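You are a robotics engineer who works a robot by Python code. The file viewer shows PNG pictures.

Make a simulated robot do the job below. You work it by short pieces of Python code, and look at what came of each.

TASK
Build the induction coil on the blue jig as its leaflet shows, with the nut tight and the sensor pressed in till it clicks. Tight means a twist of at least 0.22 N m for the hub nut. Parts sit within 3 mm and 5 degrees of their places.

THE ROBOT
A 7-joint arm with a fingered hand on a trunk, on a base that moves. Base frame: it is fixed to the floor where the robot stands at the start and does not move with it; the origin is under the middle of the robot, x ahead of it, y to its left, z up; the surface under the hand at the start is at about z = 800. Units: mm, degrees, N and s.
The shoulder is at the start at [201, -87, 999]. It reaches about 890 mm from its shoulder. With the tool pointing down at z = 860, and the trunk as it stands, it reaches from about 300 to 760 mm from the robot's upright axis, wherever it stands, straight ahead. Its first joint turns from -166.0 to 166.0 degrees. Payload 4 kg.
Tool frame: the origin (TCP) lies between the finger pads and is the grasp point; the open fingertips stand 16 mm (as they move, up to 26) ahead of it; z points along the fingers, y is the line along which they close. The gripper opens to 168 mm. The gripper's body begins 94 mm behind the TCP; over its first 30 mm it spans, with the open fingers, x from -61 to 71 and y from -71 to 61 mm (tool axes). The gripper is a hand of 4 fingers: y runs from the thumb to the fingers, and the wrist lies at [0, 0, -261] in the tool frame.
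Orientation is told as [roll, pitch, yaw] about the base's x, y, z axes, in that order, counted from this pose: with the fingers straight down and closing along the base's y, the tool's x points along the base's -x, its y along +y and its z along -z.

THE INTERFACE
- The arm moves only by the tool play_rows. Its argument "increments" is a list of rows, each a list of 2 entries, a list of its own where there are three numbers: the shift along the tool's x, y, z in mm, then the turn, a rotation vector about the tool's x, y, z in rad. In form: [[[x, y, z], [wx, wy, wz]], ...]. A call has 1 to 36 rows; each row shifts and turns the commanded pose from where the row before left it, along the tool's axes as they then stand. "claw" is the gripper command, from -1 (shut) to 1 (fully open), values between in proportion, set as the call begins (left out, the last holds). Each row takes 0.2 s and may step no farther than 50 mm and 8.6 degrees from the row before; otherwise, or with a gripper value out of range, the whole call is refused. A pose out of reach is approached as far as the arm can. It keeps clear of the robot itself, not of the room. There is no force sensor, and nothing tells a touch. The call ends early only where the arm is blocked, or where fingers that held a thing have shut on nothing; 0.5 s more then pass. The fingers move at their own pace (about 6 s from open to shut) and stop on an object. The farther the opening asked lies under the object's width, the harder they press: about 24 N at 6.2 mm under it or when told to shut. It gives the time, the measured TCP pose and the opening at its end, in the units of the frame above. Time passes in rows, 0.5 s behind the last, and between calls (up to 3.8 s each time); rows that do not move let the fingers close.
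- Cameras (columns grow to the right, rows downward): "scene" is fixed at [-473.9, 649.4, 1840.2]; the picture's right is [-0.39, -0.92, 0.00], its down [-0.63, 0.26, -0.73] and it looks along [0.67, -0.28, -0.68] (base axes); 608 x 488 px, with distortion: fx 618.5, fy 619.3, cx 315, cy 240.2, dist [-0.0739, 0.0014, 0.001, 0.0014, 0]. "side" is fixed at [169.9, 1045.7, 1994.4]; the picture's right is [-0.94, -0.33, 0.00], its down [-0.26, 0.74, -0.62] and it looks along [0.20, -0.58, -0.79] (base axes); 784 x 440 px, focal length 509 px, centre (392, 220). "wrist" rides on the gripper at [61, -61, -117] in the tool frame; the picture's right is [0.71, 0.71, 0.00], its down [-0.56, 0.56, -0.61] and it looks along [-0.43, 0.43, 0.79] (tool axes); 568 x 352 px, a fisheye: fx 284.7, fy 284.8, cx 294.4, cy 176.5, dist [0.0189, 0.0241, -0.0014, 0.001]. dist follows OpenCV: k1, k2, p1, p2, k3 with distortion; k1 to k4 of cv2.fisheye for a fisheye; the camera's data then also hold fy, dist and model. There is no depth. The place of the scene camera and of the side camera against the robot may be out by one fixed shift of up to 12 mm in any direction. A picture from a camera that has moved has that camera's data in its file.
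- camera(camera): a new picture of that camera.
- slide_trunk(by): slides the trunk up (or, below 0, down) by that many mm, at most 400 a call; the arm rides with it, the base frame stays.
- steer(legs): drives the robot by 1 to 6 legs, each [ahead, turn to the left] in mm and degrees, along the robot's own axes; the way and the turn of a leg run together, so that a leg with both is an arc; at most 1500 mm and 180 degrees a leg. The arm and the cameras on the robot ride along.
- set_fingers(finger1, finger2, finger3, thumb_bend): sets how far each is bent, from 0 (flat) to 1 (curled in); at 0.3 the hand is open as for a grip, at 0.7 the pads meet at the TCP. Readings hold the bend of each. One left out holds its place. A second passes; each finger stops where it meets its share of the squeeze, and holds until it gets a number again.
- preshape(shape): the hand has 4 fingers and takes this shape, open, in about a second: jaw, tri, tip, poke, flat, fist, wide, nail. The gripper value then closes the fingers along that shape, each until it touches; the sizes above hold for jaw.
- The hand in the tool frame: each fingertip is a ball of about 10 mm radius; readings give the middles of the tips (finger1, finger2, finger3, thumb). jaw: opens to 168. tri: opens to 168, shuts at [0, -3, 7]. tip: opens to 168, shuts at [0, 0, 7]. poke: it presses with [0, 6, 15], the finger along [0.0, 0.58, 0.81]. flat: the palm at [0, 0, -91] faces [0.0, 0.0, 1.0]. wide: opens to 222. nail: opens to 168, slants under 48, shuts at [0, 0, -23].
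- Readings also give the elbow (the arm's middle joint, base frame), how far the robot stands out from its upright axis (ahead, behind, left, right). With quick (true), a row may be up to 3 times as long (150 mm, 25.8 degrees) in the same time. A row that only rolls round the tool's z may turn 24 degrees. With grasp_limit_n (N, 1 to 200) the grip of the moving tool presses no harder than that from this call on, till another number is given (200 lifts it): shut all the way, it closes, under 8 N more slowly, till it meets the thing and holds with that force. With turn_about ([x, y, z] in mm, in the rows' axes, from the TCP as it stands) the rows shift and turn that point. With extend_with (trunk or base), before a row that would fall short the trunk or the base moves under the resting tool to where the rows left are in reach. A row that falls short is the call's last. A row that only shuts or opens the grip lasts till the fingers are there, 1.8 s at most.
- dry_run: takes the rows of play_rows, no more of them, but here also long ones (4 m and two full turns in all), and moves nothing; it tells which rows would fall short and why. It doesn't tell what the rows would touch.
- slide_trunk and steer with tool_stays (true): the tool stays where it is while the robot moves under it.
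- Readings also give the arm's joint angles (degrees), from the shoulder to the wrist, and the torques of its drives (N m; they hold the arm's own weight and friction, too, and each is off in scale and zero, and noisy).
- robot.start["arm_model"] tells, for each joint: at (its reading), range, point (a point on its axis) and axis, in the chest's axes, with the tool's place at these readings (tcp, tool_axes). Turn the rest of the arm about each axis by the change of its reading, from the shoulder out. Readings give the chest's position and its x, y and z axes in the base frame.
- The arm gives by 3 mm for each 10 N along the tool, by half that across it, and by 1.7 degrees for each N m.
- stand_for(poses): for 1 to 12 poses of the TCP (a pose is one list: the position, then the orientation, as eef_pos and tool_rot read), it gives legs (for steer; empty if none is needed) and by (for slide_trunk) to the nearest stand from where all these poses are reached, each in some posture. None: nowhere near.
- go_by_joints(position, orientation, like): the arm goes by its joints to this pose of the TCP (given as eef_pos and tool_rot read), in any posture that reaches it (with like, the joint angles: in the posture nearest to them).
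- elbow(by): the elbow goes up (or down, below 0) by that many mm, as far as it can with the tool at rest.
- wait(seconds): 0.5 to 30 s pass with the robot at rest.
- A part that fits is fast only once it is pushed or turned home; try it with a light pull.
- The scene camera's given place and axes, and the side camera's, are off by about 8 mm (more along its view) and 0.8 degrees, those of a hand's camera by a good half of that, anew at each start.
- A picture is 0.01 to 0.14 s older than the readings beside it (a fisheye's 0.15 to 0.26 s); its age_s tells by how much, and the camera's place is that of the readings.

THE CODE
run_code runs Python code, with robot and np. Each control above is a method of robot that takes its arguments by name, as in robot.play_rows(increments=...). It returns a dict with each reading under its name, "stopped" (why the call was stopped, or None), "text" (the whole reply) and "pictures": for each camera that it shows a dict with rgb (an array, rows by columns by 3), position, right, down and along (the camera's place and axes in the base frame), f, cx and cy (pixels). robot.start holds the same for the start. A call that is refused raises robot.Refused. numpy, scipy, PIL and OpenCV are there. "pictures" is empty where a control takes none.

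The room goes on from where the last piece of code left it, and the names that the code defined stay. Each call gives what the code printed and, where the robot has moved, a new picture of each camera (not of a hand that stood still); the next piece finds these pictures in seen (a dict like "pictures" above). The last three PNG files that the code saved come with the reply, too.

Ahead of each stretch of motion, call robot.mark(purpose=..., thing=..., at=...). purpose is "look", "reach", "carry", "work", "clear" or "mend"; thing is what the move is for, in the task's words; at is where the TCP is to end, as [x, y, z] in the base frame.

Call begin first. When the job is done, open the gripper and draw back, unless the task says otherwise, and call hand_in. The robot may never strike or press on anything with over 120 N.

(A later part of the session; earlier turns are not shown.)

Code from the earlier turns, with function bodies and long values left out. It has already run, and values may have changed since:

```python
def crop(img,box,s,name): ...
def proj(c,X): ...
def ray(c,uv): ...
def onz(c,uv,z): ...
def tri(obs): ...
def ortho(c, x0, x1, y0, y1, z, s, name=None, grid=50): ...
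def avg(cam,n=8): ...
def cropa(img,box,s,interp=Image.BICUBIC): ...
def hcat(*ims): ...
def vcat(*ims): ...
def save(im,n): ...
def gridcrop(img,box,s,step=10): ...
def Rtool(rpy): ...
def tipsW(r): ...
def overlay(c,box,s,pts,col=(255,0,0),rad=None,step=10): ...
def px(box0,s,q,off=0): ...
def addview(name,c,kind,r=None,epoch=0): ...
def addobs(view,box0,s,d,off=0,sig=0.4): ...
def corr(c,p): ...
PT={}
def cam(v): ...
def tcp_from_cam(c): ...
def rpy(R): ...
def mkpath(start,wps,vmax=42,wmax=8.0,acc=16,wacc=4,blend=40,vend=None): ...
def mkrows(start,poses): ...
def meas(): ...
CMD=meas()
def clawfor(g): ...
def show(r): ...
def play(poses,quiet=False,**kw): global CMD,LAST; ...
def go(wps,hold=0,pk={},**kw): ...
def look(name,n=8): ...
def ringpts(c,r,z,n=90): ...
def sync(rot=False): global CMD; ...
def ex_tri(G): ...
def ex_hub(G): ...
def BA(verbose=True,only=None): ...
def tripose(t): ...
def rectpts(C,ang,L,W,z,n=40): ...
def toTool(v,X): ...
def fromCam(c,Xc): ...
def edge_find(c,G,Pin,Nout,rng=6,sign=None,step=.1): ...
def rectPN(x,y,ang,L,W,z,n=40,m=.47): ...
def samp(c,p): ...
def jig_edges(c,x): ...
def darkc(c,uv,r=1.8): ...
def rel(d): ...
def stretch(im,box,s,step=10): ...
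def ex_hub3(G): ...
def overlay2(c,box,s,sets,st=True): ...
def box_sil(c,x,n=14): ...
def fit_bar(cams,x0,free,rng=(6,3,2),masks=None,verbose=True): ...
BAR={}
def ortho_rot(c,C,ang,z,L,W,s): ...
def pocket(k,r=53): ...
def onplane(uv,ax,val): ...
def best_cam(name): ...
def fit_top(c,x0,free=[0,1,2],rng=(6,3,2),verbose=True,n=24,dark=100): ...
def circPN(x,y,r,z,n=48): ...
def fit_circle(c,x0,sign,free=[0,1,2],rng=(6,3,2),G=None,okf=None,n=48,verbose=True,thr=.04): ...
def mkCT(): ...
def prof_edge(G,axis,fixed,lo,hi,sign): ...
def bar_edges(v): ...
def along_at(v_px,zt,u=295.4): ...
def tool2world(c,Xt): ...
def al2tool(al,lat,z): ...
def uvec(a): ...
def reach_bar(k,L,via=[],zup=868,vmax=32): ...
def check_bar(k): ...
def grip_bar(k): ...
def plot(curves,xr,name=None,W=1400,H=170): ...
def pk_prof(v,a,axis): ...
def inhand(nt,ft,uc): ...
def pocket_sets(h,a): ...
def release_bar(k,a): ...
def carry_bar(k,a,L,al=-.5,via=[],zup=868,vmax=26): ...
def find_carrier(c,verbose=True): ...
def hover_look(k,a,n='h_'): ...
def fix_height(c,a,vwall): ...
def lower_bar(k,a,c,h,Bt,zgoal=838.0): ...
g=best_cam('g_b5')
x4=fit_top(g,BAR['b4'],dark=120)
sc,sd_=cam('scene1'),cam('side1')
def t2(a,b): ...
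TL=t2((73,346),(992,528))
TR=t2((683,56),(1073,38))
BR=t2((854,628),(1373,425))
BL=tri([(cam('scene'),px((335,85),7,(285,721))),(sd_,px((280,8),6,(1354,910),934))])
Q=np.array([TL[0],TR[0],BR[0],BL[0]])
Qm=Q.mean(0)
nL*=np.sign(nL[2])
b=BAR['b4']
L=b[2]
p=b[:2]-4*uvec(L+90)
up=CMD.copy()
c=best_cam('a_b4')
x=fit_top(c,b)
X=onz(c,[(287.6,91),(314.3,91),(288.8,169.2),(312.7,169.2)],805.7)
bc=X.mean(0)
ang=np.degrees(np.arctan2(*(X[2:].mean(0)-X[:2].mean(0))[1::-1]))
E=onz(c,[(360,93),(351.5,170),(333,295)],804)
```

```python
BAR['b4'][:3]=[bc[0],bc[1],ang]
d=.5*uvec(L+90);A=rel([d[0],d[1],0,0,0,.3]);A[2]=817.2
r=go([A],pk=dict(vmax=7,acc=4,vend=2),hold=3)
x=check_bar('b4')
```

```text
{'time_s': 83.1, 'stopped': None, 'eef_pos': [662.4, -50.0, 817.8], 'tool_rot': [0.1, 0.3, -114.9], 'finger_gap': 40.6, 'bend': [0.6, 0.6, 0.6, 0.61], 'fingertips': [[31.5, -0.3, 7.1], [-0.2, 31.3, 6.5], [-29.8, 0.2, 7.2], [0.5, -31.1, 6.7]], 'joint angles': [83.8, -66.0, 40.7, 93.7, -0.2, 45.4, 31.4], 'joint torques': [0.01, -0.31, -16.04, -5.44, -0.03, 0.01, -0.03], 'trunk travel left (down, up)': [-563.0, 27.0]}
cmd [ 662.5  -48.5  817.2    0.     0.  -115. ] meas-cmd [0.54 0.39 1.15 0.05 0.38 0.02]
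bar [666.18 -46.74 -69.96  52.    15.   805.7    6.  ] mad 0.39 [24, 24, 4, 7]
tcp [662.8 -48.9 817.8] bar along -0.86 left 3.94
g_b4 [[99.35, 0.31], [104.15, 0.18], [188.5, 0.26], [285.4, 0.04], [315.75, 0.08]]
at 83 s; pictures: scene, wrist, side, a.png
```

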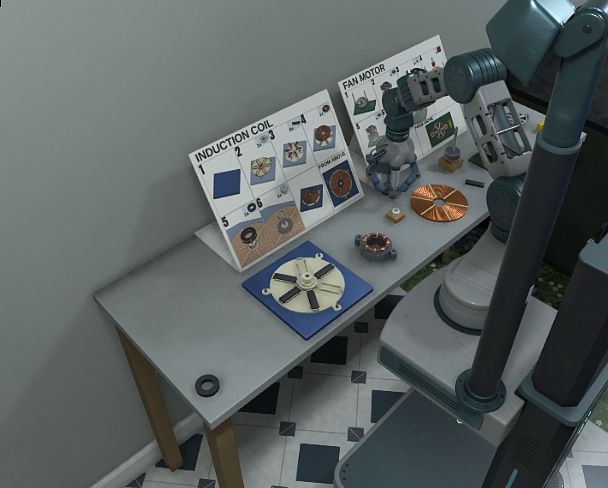

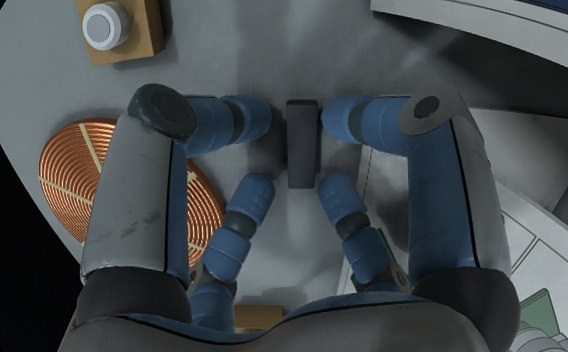

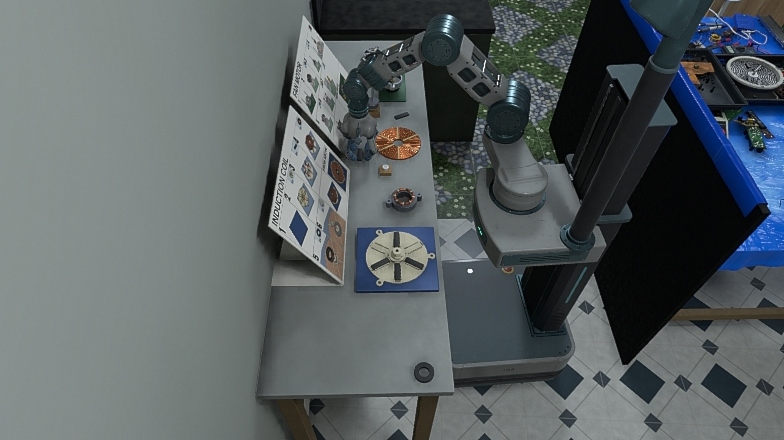

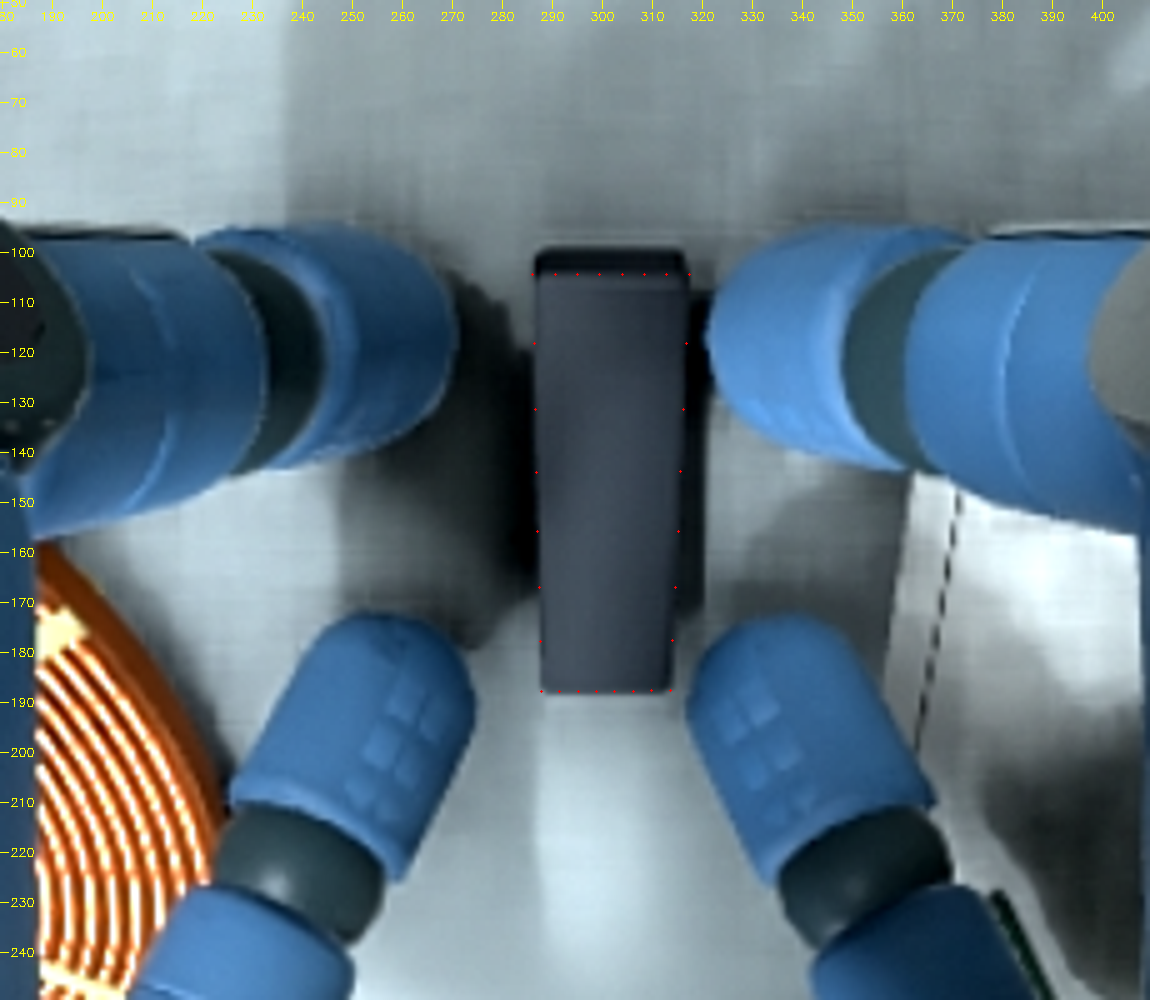

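```python
def grip_bar(k,dz=.6):
    a=CMD.copy();a[2]+=dz
    r=play([a,a,a],claw=-1,grasp_limit_n=6,quiet=True);print(r['finger_gap'],r['fingertips']);look('c_'+k)
    rr=np.hypot(*np.array(r['fingertips'])[:,:2].T);return bool((rr>13).all() and (rr<24).all() and np.ptp(rr)<4.5)
ok=grip_bar('b4',.2)
save(stretch(cam('c_b4')['rgb'],(210,70,380,250),4.5),'b.png')
if ok:
    up=rel([-10,-3,0,0,0,0]);up[2]=884
    c,h,e=carry_bar('b4',-9.15,-9.15,al=-.5,via=[up],zup=878,vmax=28)
```

```text
cmd [ 662.5  -48.5  817.4    0.     0.  -115. ] meas-cmd [-0.28  0.2   2.82  0.04  0.4   0.15]
18.7 [[17.5, -0.4, 6.1], [0.3, 17.0, 4.9], [-15.7, -0.4, 5.3], [0.4, -16.1, 6.0]]
{'time_s': 90.2, 'stopped': None, 'eef_pos': [470.3, 289.1, 845.9], 'tool_rot': [-0.1, 0.2, -54.2], 'finger_gap': 18.7, 'bend': [0.67, 0.67, 0.68, 0.66], 'fingertips': [[17.5, -0.4, 6.1], [0.3, 17.0, 4.9], [-15.7, -0.4, 5.3], [0.4, -16.1, 6.0]], 'joint angles': [61.4, -98.6, 30.5, 105.0, -0.2, 44.5, 25.8], 'joint torques': [0.33, -0.44, -14.44, -5.16, -0.05, 0.04, -0.03], 'trunk travel left (down, up)': [-563.0, 27.0]}
cmd [470.3 288.6 845.    0.    0.  -54.2] meas-cmd [ 0.58  0.26  1.36 -0.07  0.25 -0.01]
circle [418.09 298.33   4.52 843.49] mad 0.10 48 of 48
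circle [418.14 298.48  85.12 817.8 ] mad 0.10 44 of 180
[470.62 289.14 845.83]
h_b4 [[100.2, 0.52], [104.5, 0.23], [187.2, 0.51], [277.35, 0.34], [312.25, 0.25]]
at 90 s; pictures: scene, wrist, side, b.png, a.png
```

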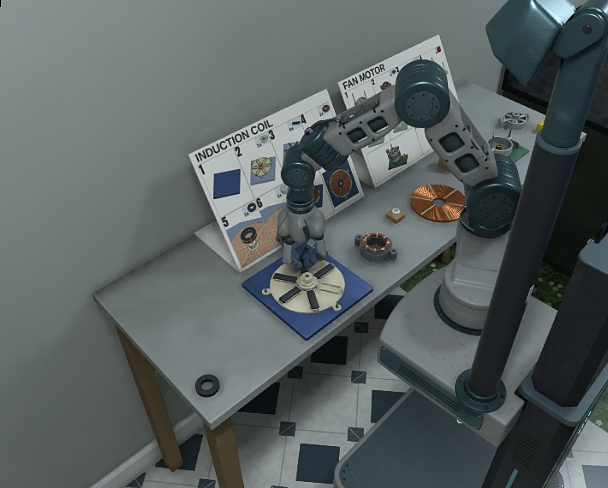

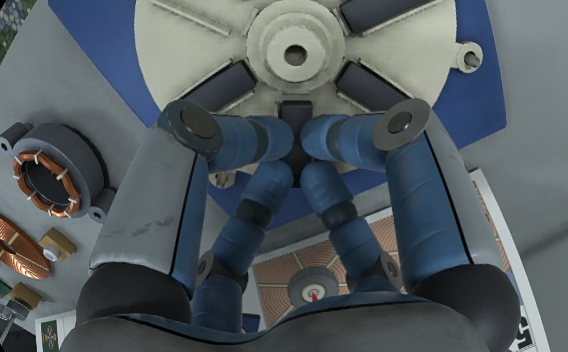

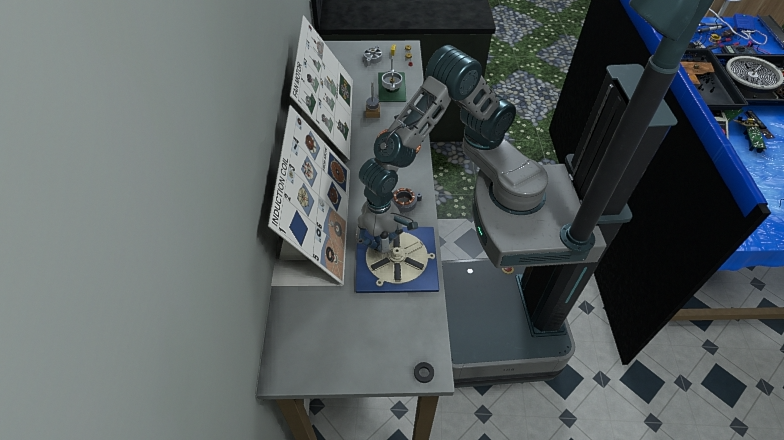

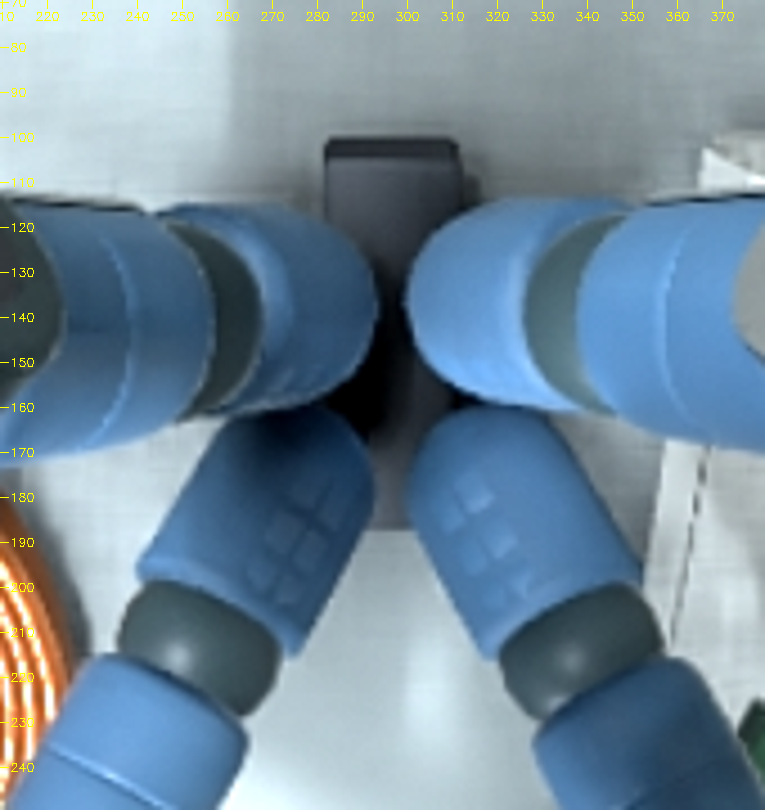

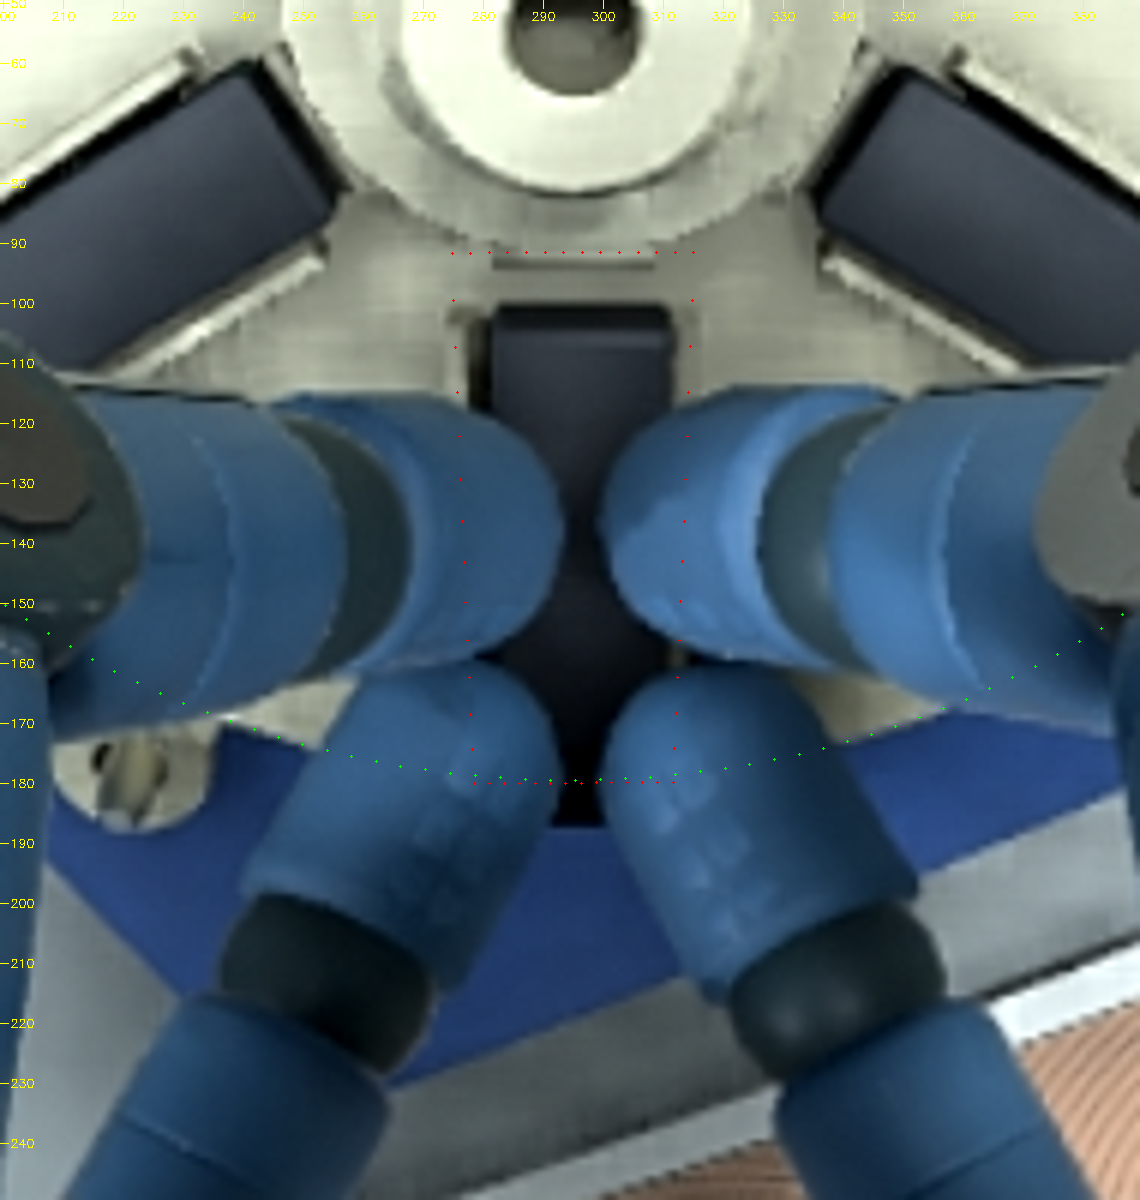

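```python
Bt=inhand(104.5,187.2,296.5)
d=lower_bar('b4',-9.15,c,h,Bt)
if np.linalg.norm(d)<1.0: release_bar('b4',-9.15)
```

```text
in hand: along 0.39 lat 1.38 len 52.49
corr [-0.76 -0.57]
cmd [469.5 288.1 837.2   0.    0.  -54.2] meas-cmd [ 0.65  0.63  2.79 -0.23  0.28  0.02]
[-0.1, -0.57, -13.12, -4.72, -0.15, -0.07, -0.02]
circle [418.58 298.25   4.55 843.49] mad 0.11 48 of 48
circle [418.45 298.1   85.43 817.8 ] mad 0.09 46 of 180
[470.43 288.14 840.03]
l_b4 [[99.6, 0.33], [104.45, 0.32], [187.1, 0.61], [281.2, 0.14], [312.25, 0.17]]
left over: outward -0.10 left 0.34
cmd [469.5 288.1 837.2   0.    0.  -54.2] meas-cmd [ 0.62  0.74  0.83 -0.14  0.24 -0.09]
circle [417.71 298.32   4.57 843.49] mad 0.10 48 of 48
[469.46621323 288.19653384 838.14905498]
r_b4 [[100.15, 0.73], [104.85, 0.38], [187.9, 0.21], [281.25, 0.18], [311.55, 0.2]]
ends r [27.13 79.91]
at 93 s; pictures: scene, wrist, side, a.png, b.png
```

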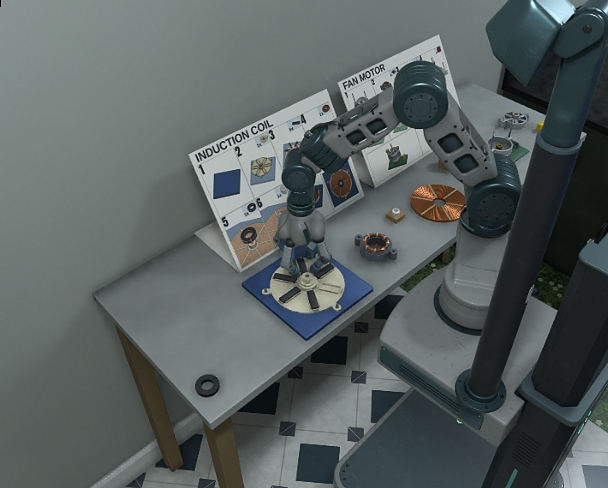

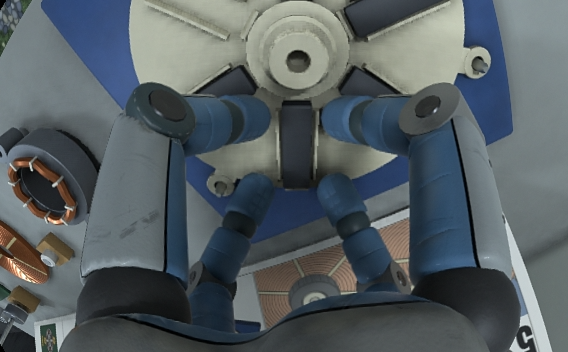

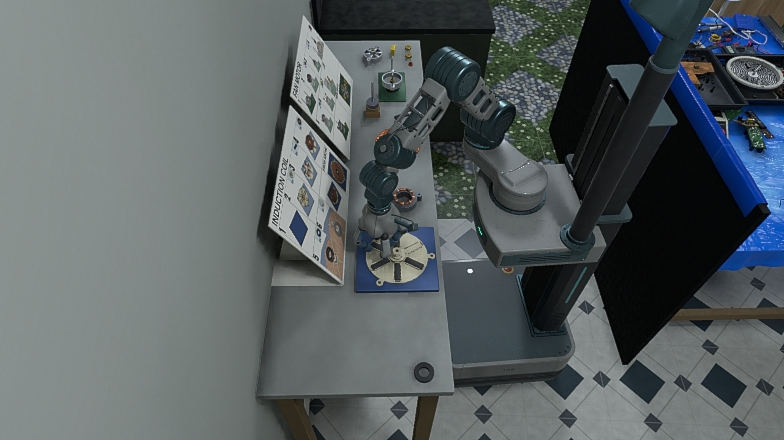

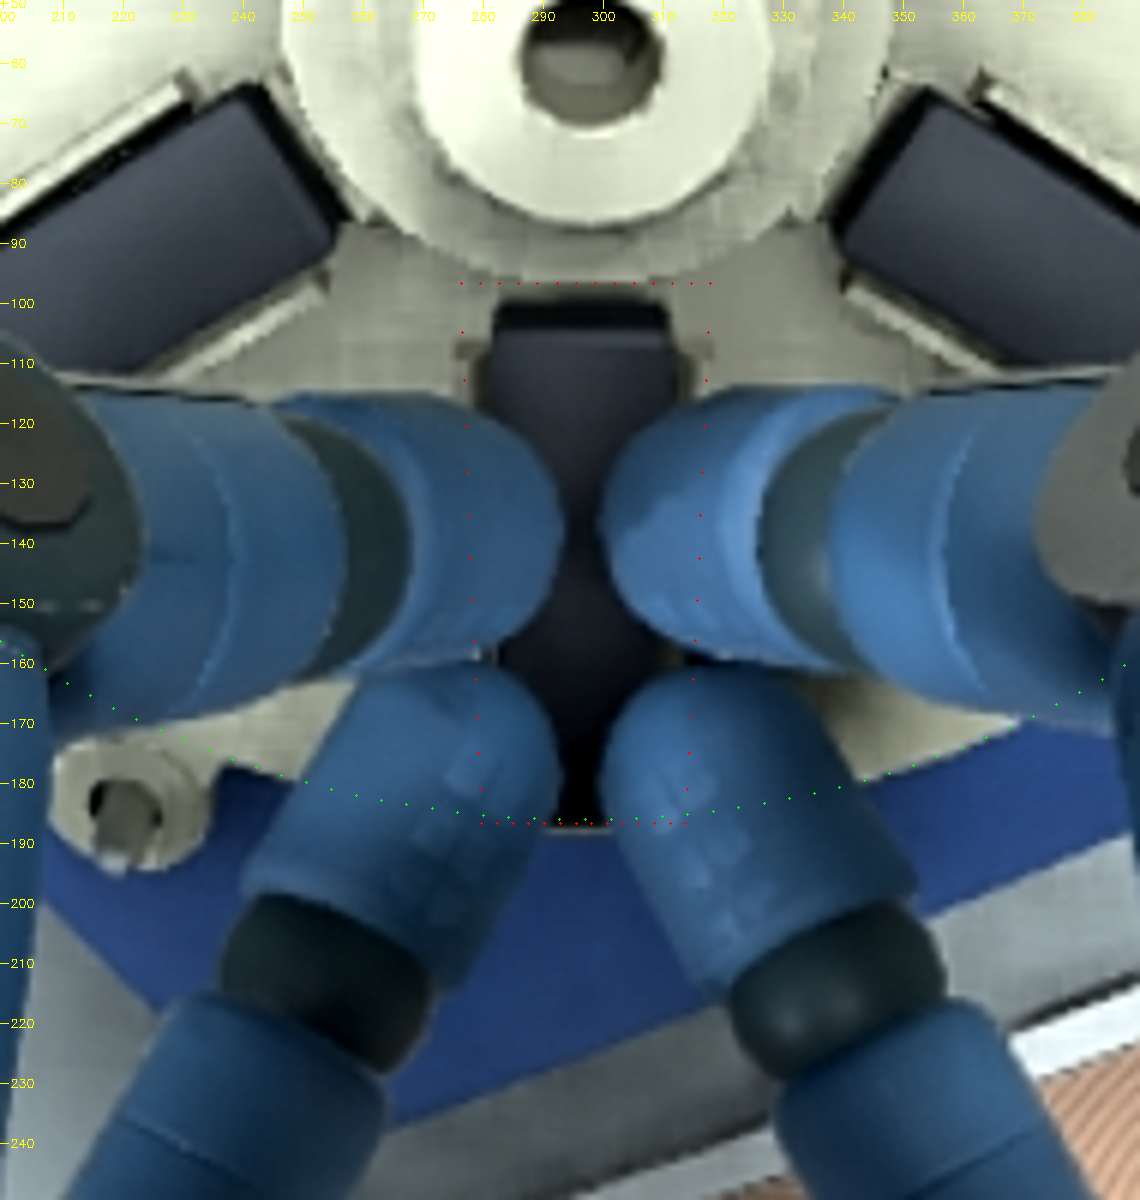

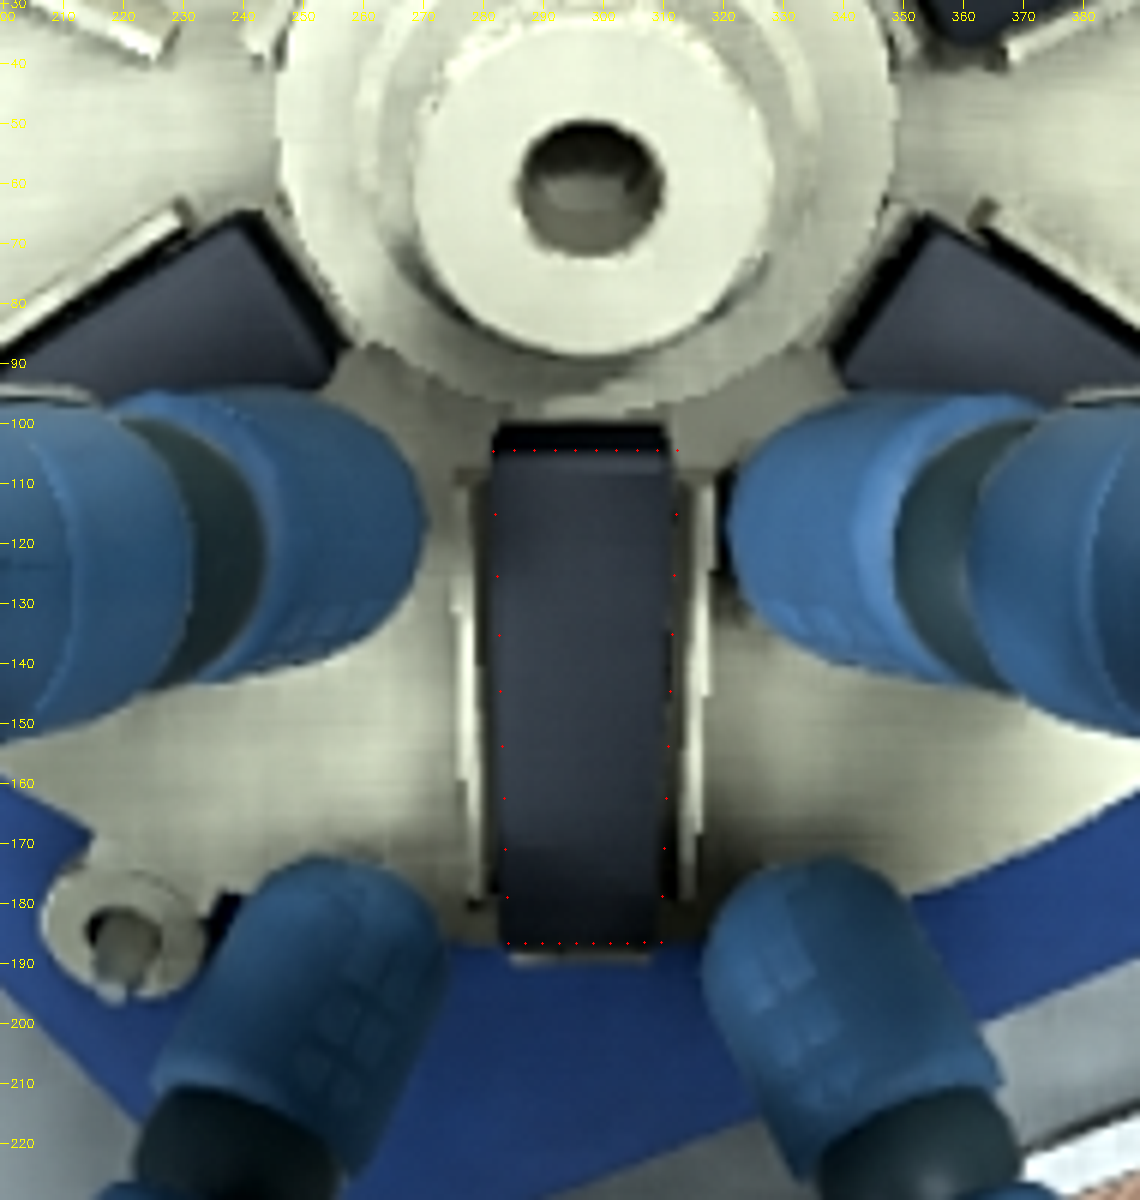

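```python
RT=np.array([698.4,-258.7])
sets=[ringpts(RT,23,z,24) for z in(830,850,860)]+[rectpts(RT,20.4,56,56,825,8)]
save(hcat(overlay2(cam('scene1'),(430,120,495,195),8,sets),overlay2(cam('side1'),(355,75,415,130),8,sets),overlay2(cam('w0'),(0,0,70,90),7,sets)),'a.png')
print(tri([(cam('scene1'),px((325,25),6,(775,755))),(cam('side1'),px((280,8),6,(1490,560),934))]))
```

```text
(array([ 701.32199813, -265.97373043,  845.40976112]), [0.49, 0.4])
at 93 s; pictures: a.png
```

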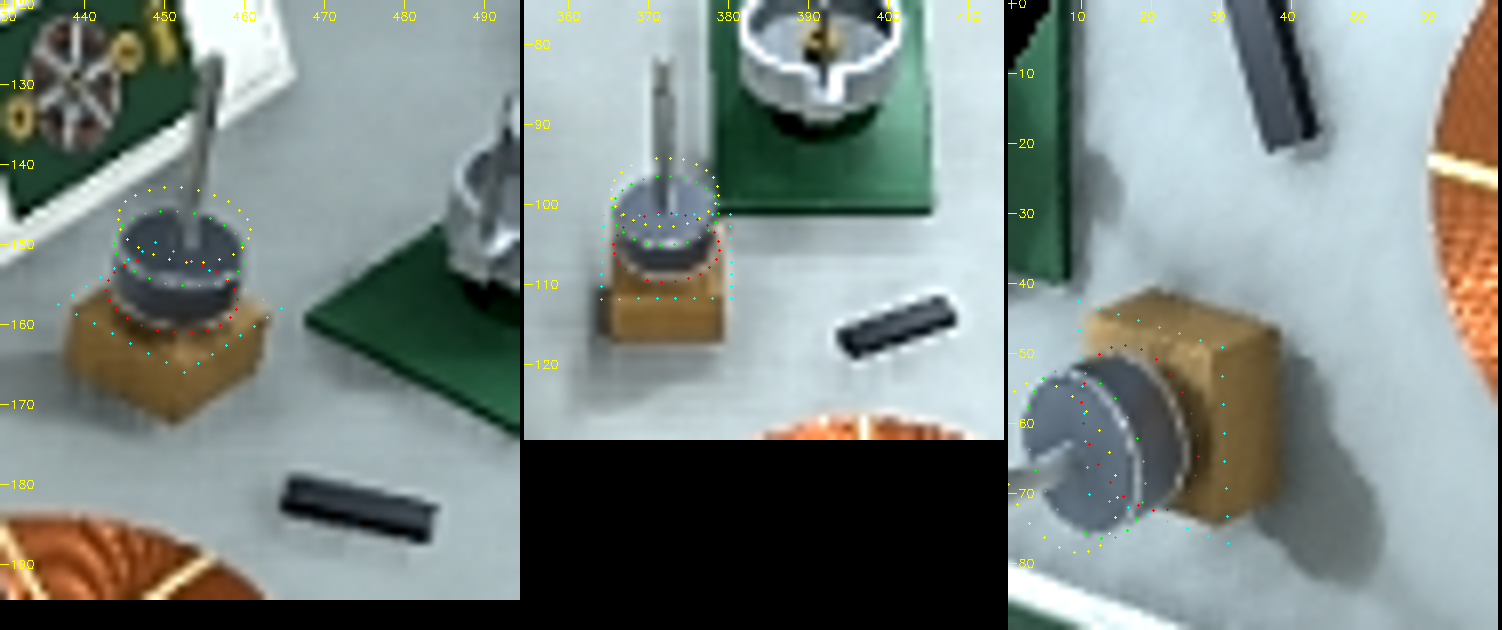

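```python
BAR['b6'][:3]=[597.6,-275.6,46.3]
x=reach_bar('b6',46.3,zup=884,vmax=36)
```

```text
{'time_s': 98.6, 'stopped': None, 'eef_pos': [597.4, -274.9, 816.8], 'tool_rot': [-0.2, -0.1, 0.9], 'finger_gap': 42.5, 'bend': [0.6, 0.6, 0.6, 0.6], 'fingertips': [[31.0, -0.2, 5.6], [0.6, 30.9, 6.4], [-31.1, 0.1, 6.6], [0.1, -31.2, 6.9]], 'joint angles': [99.2, -53.4, 41.5, 92.3, 0.2, 46.1, -112.8], 'joint torques': [0.04, -0.14, -15.7, -5.51, 0.02, -0.04, -0.02], 'trunk travel left (down, up)': [-563.0, 27.0]}
cmd [ 597.9 -275.2  816.8    0.     0.     1.3] meas-cmd [ 0.58 -0.35  2.12 -0.16  0.01 -0.31]
bar [ 598.98 -273.59   45.77   52.     15.    805.7     6.  ] mad 0.23 [24, 24, 11, 4]
tcp [ 598.  -275.1  817.6] bar along 1.75 left 0.33
g_b6 [[104.1, 0.4], [109.3, 0.33], [192.25, 0.2], [279.2, 0.05], [308.85, 0.28]]
at 99 s; pictures: scene, wrist, side, a.png
```

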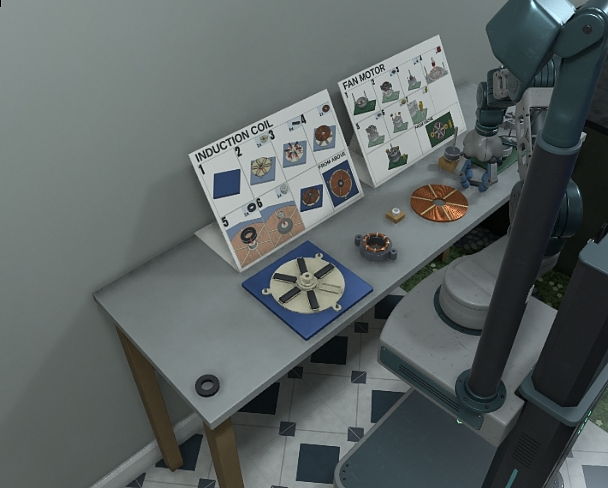

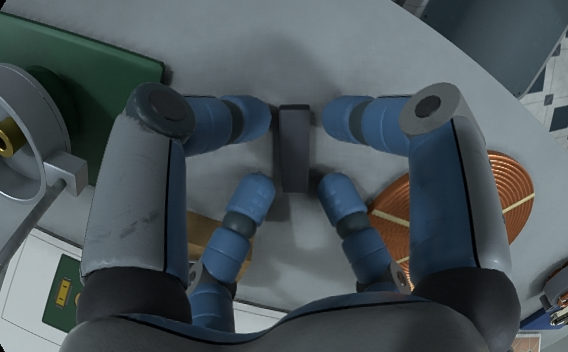

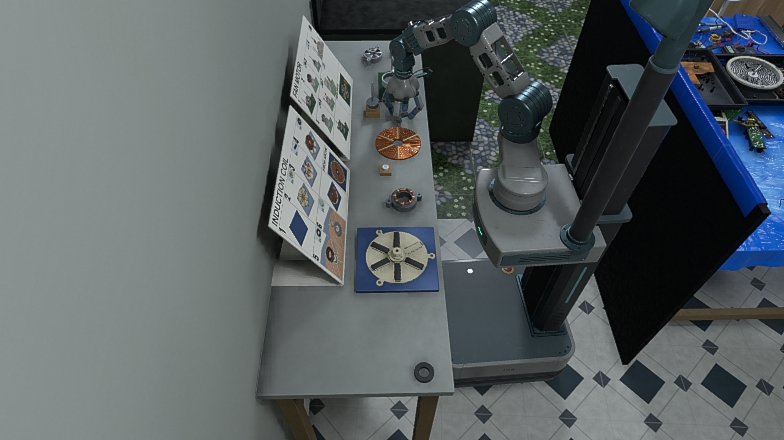

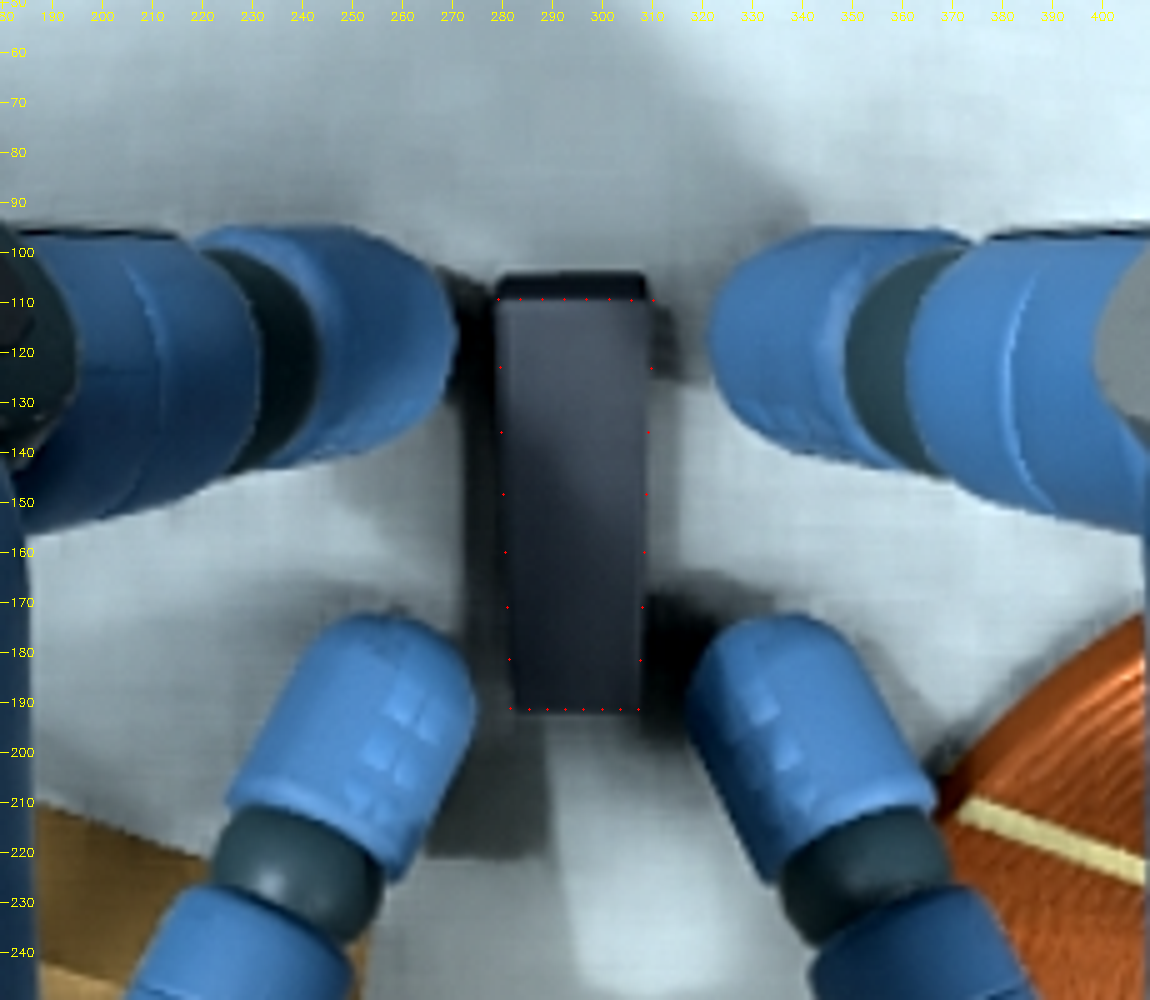

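```python
ok=grip_bar('b6',.4)
save(stretch(cam('c_b6')['rgb'],(210,70,380,250),4.5),'b.png')
if ok:
    up=rel([-3,0,0,0,0,0]);up[2]=884
    c,h,e=carry_bar('b6',-129.15,50.85,al=2.6,via=[up],zup=880,vmax=32)
```

```text
cmd [ 597.9 -275.2  817.2    0.     0.     1.3] meas-cmd [ 1.    0.59  2.2  -0.2  -0.1  -0.3 ]
23.2 [[16.6, 0.1, 4.0], [-0.1, 17.3, 4.5], [-16.4, 0.0, 5.6], [-0.4, -16.2, 4.4]]
{'time_s': 106.3, 'stopped': None, 'eef_pos': [382.3, 254.3, 845.5], 'tool_rot': [-0.1, -0.2, 5.6], 'finger_gap': 23.3, 'bend': [0.67, 0.67, 0.67, 0.65], 'fingertips': [[16.6, 0.1, 4.0], [-0.1, 17.3, 4.5], [-16.4, 0.0, 5.6], [-0.4, -16.2, 4.4]], 'joint angles': [71.6, -118.0, 24.2, 115.9, 0.2, 40.0, -25.2], 'joint torques': [0.26, -0.42, -12.78, -4.82, 0.03, 0.04, -0.02], 'trunk travel left (down, up)': [-563.0, 27.0]}
cmd [383.  254.3 845.    0.    0.    5.9] meas-cmd [-1.09 -0.24  0.22 -0.24 -0.07 -0.21]
circle [417.59 299.1    4.55 843.49] mad 0.09 48 of 48
circle [417.5  298.89  85.2  817.8 ] mad 0.09 29 of 180
[382.15 254.31 845.06]
h_b6 [[100.05, 0.45], [106.1, 0.07], [190.55, 0.39], [278.0, 0.18], [316.15, 0.28]]
at 106 s; pictures: scene, wrist, side, b.png, a.png
```

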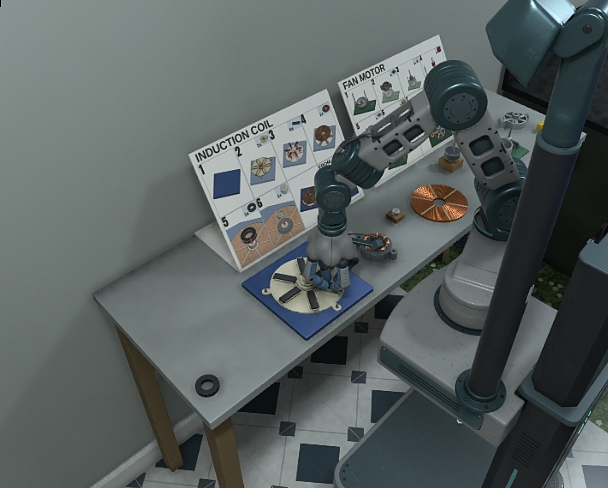

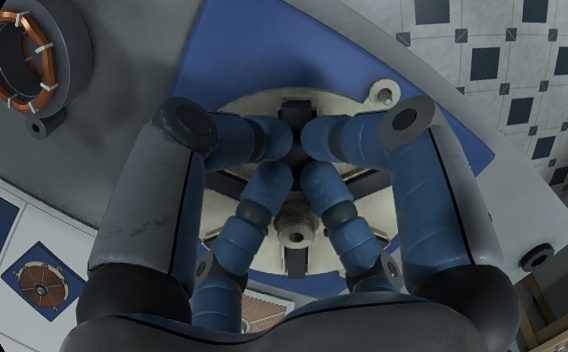

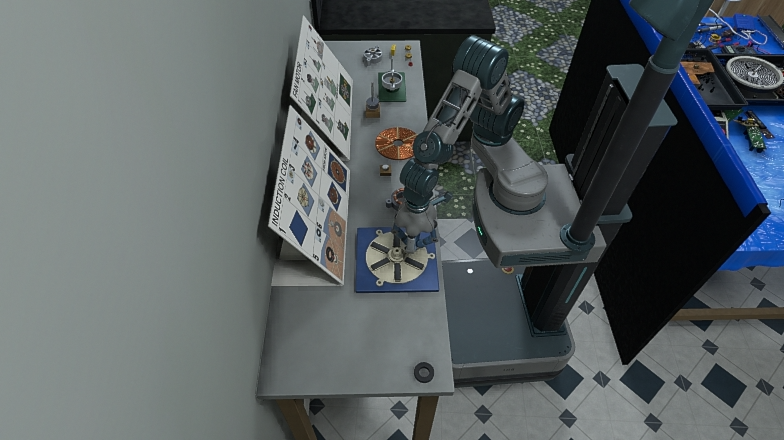

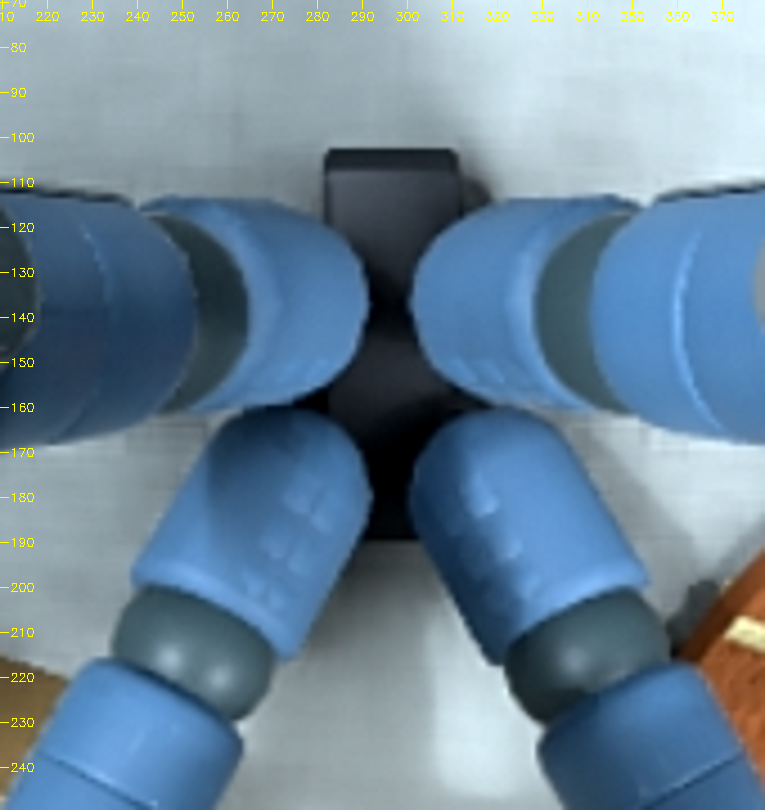

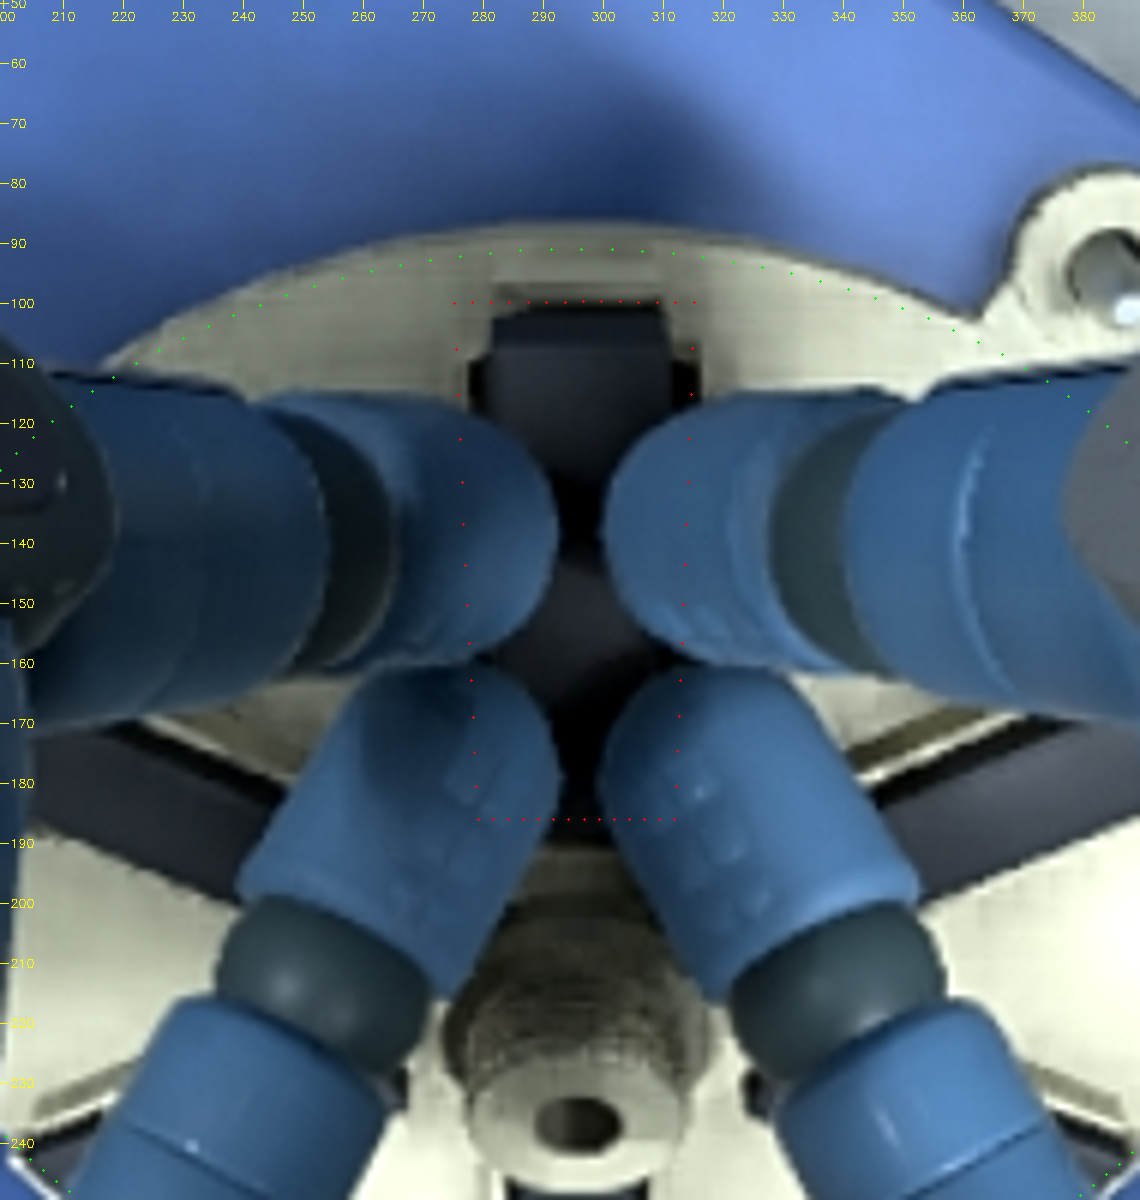

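```python
c,h=fix_height(c,-129.15,97.8)
Bt=inhand(107.2,189.6,296.3)
d=lower_bar('b6',-129.15,c,h,Bt,zgoal=837.6)
```

```text
circle [416.39 297.64   4.49 843.49] mad 0.09 48 of 48
tcp [382.15257607 254.30845959 843.47703932]
in hand: along 2.05 lat 1.28 len 52.90
corr [ 0.44 -0.1 ]
cmd [383.4 254.2 839.1   0.    0.    5.9] meas-cmd [ 0.5   0.66 -0.22 -0.1  -0.1  -0.21]
[0.65, -0.59, -11.54, -2.92, -0.06, 0.82, -0.01]
circle [417.17 298.04   4.25 843.49] mad 0.09 48 of 48
circle [417.21 298.19  84.5  817.8 ] mad 0.09 27 of 180
[383.77 254.81 839.3 ]
l_b6 [[101.3, 0.76], [107.05, 0.24], [188.35, 0.55], [281.15, 0.29], [312.75, 0.21]]
left over: outward 0.37 left -0.19
at 108 s; pictures: scene, wrist, side, a.png
```

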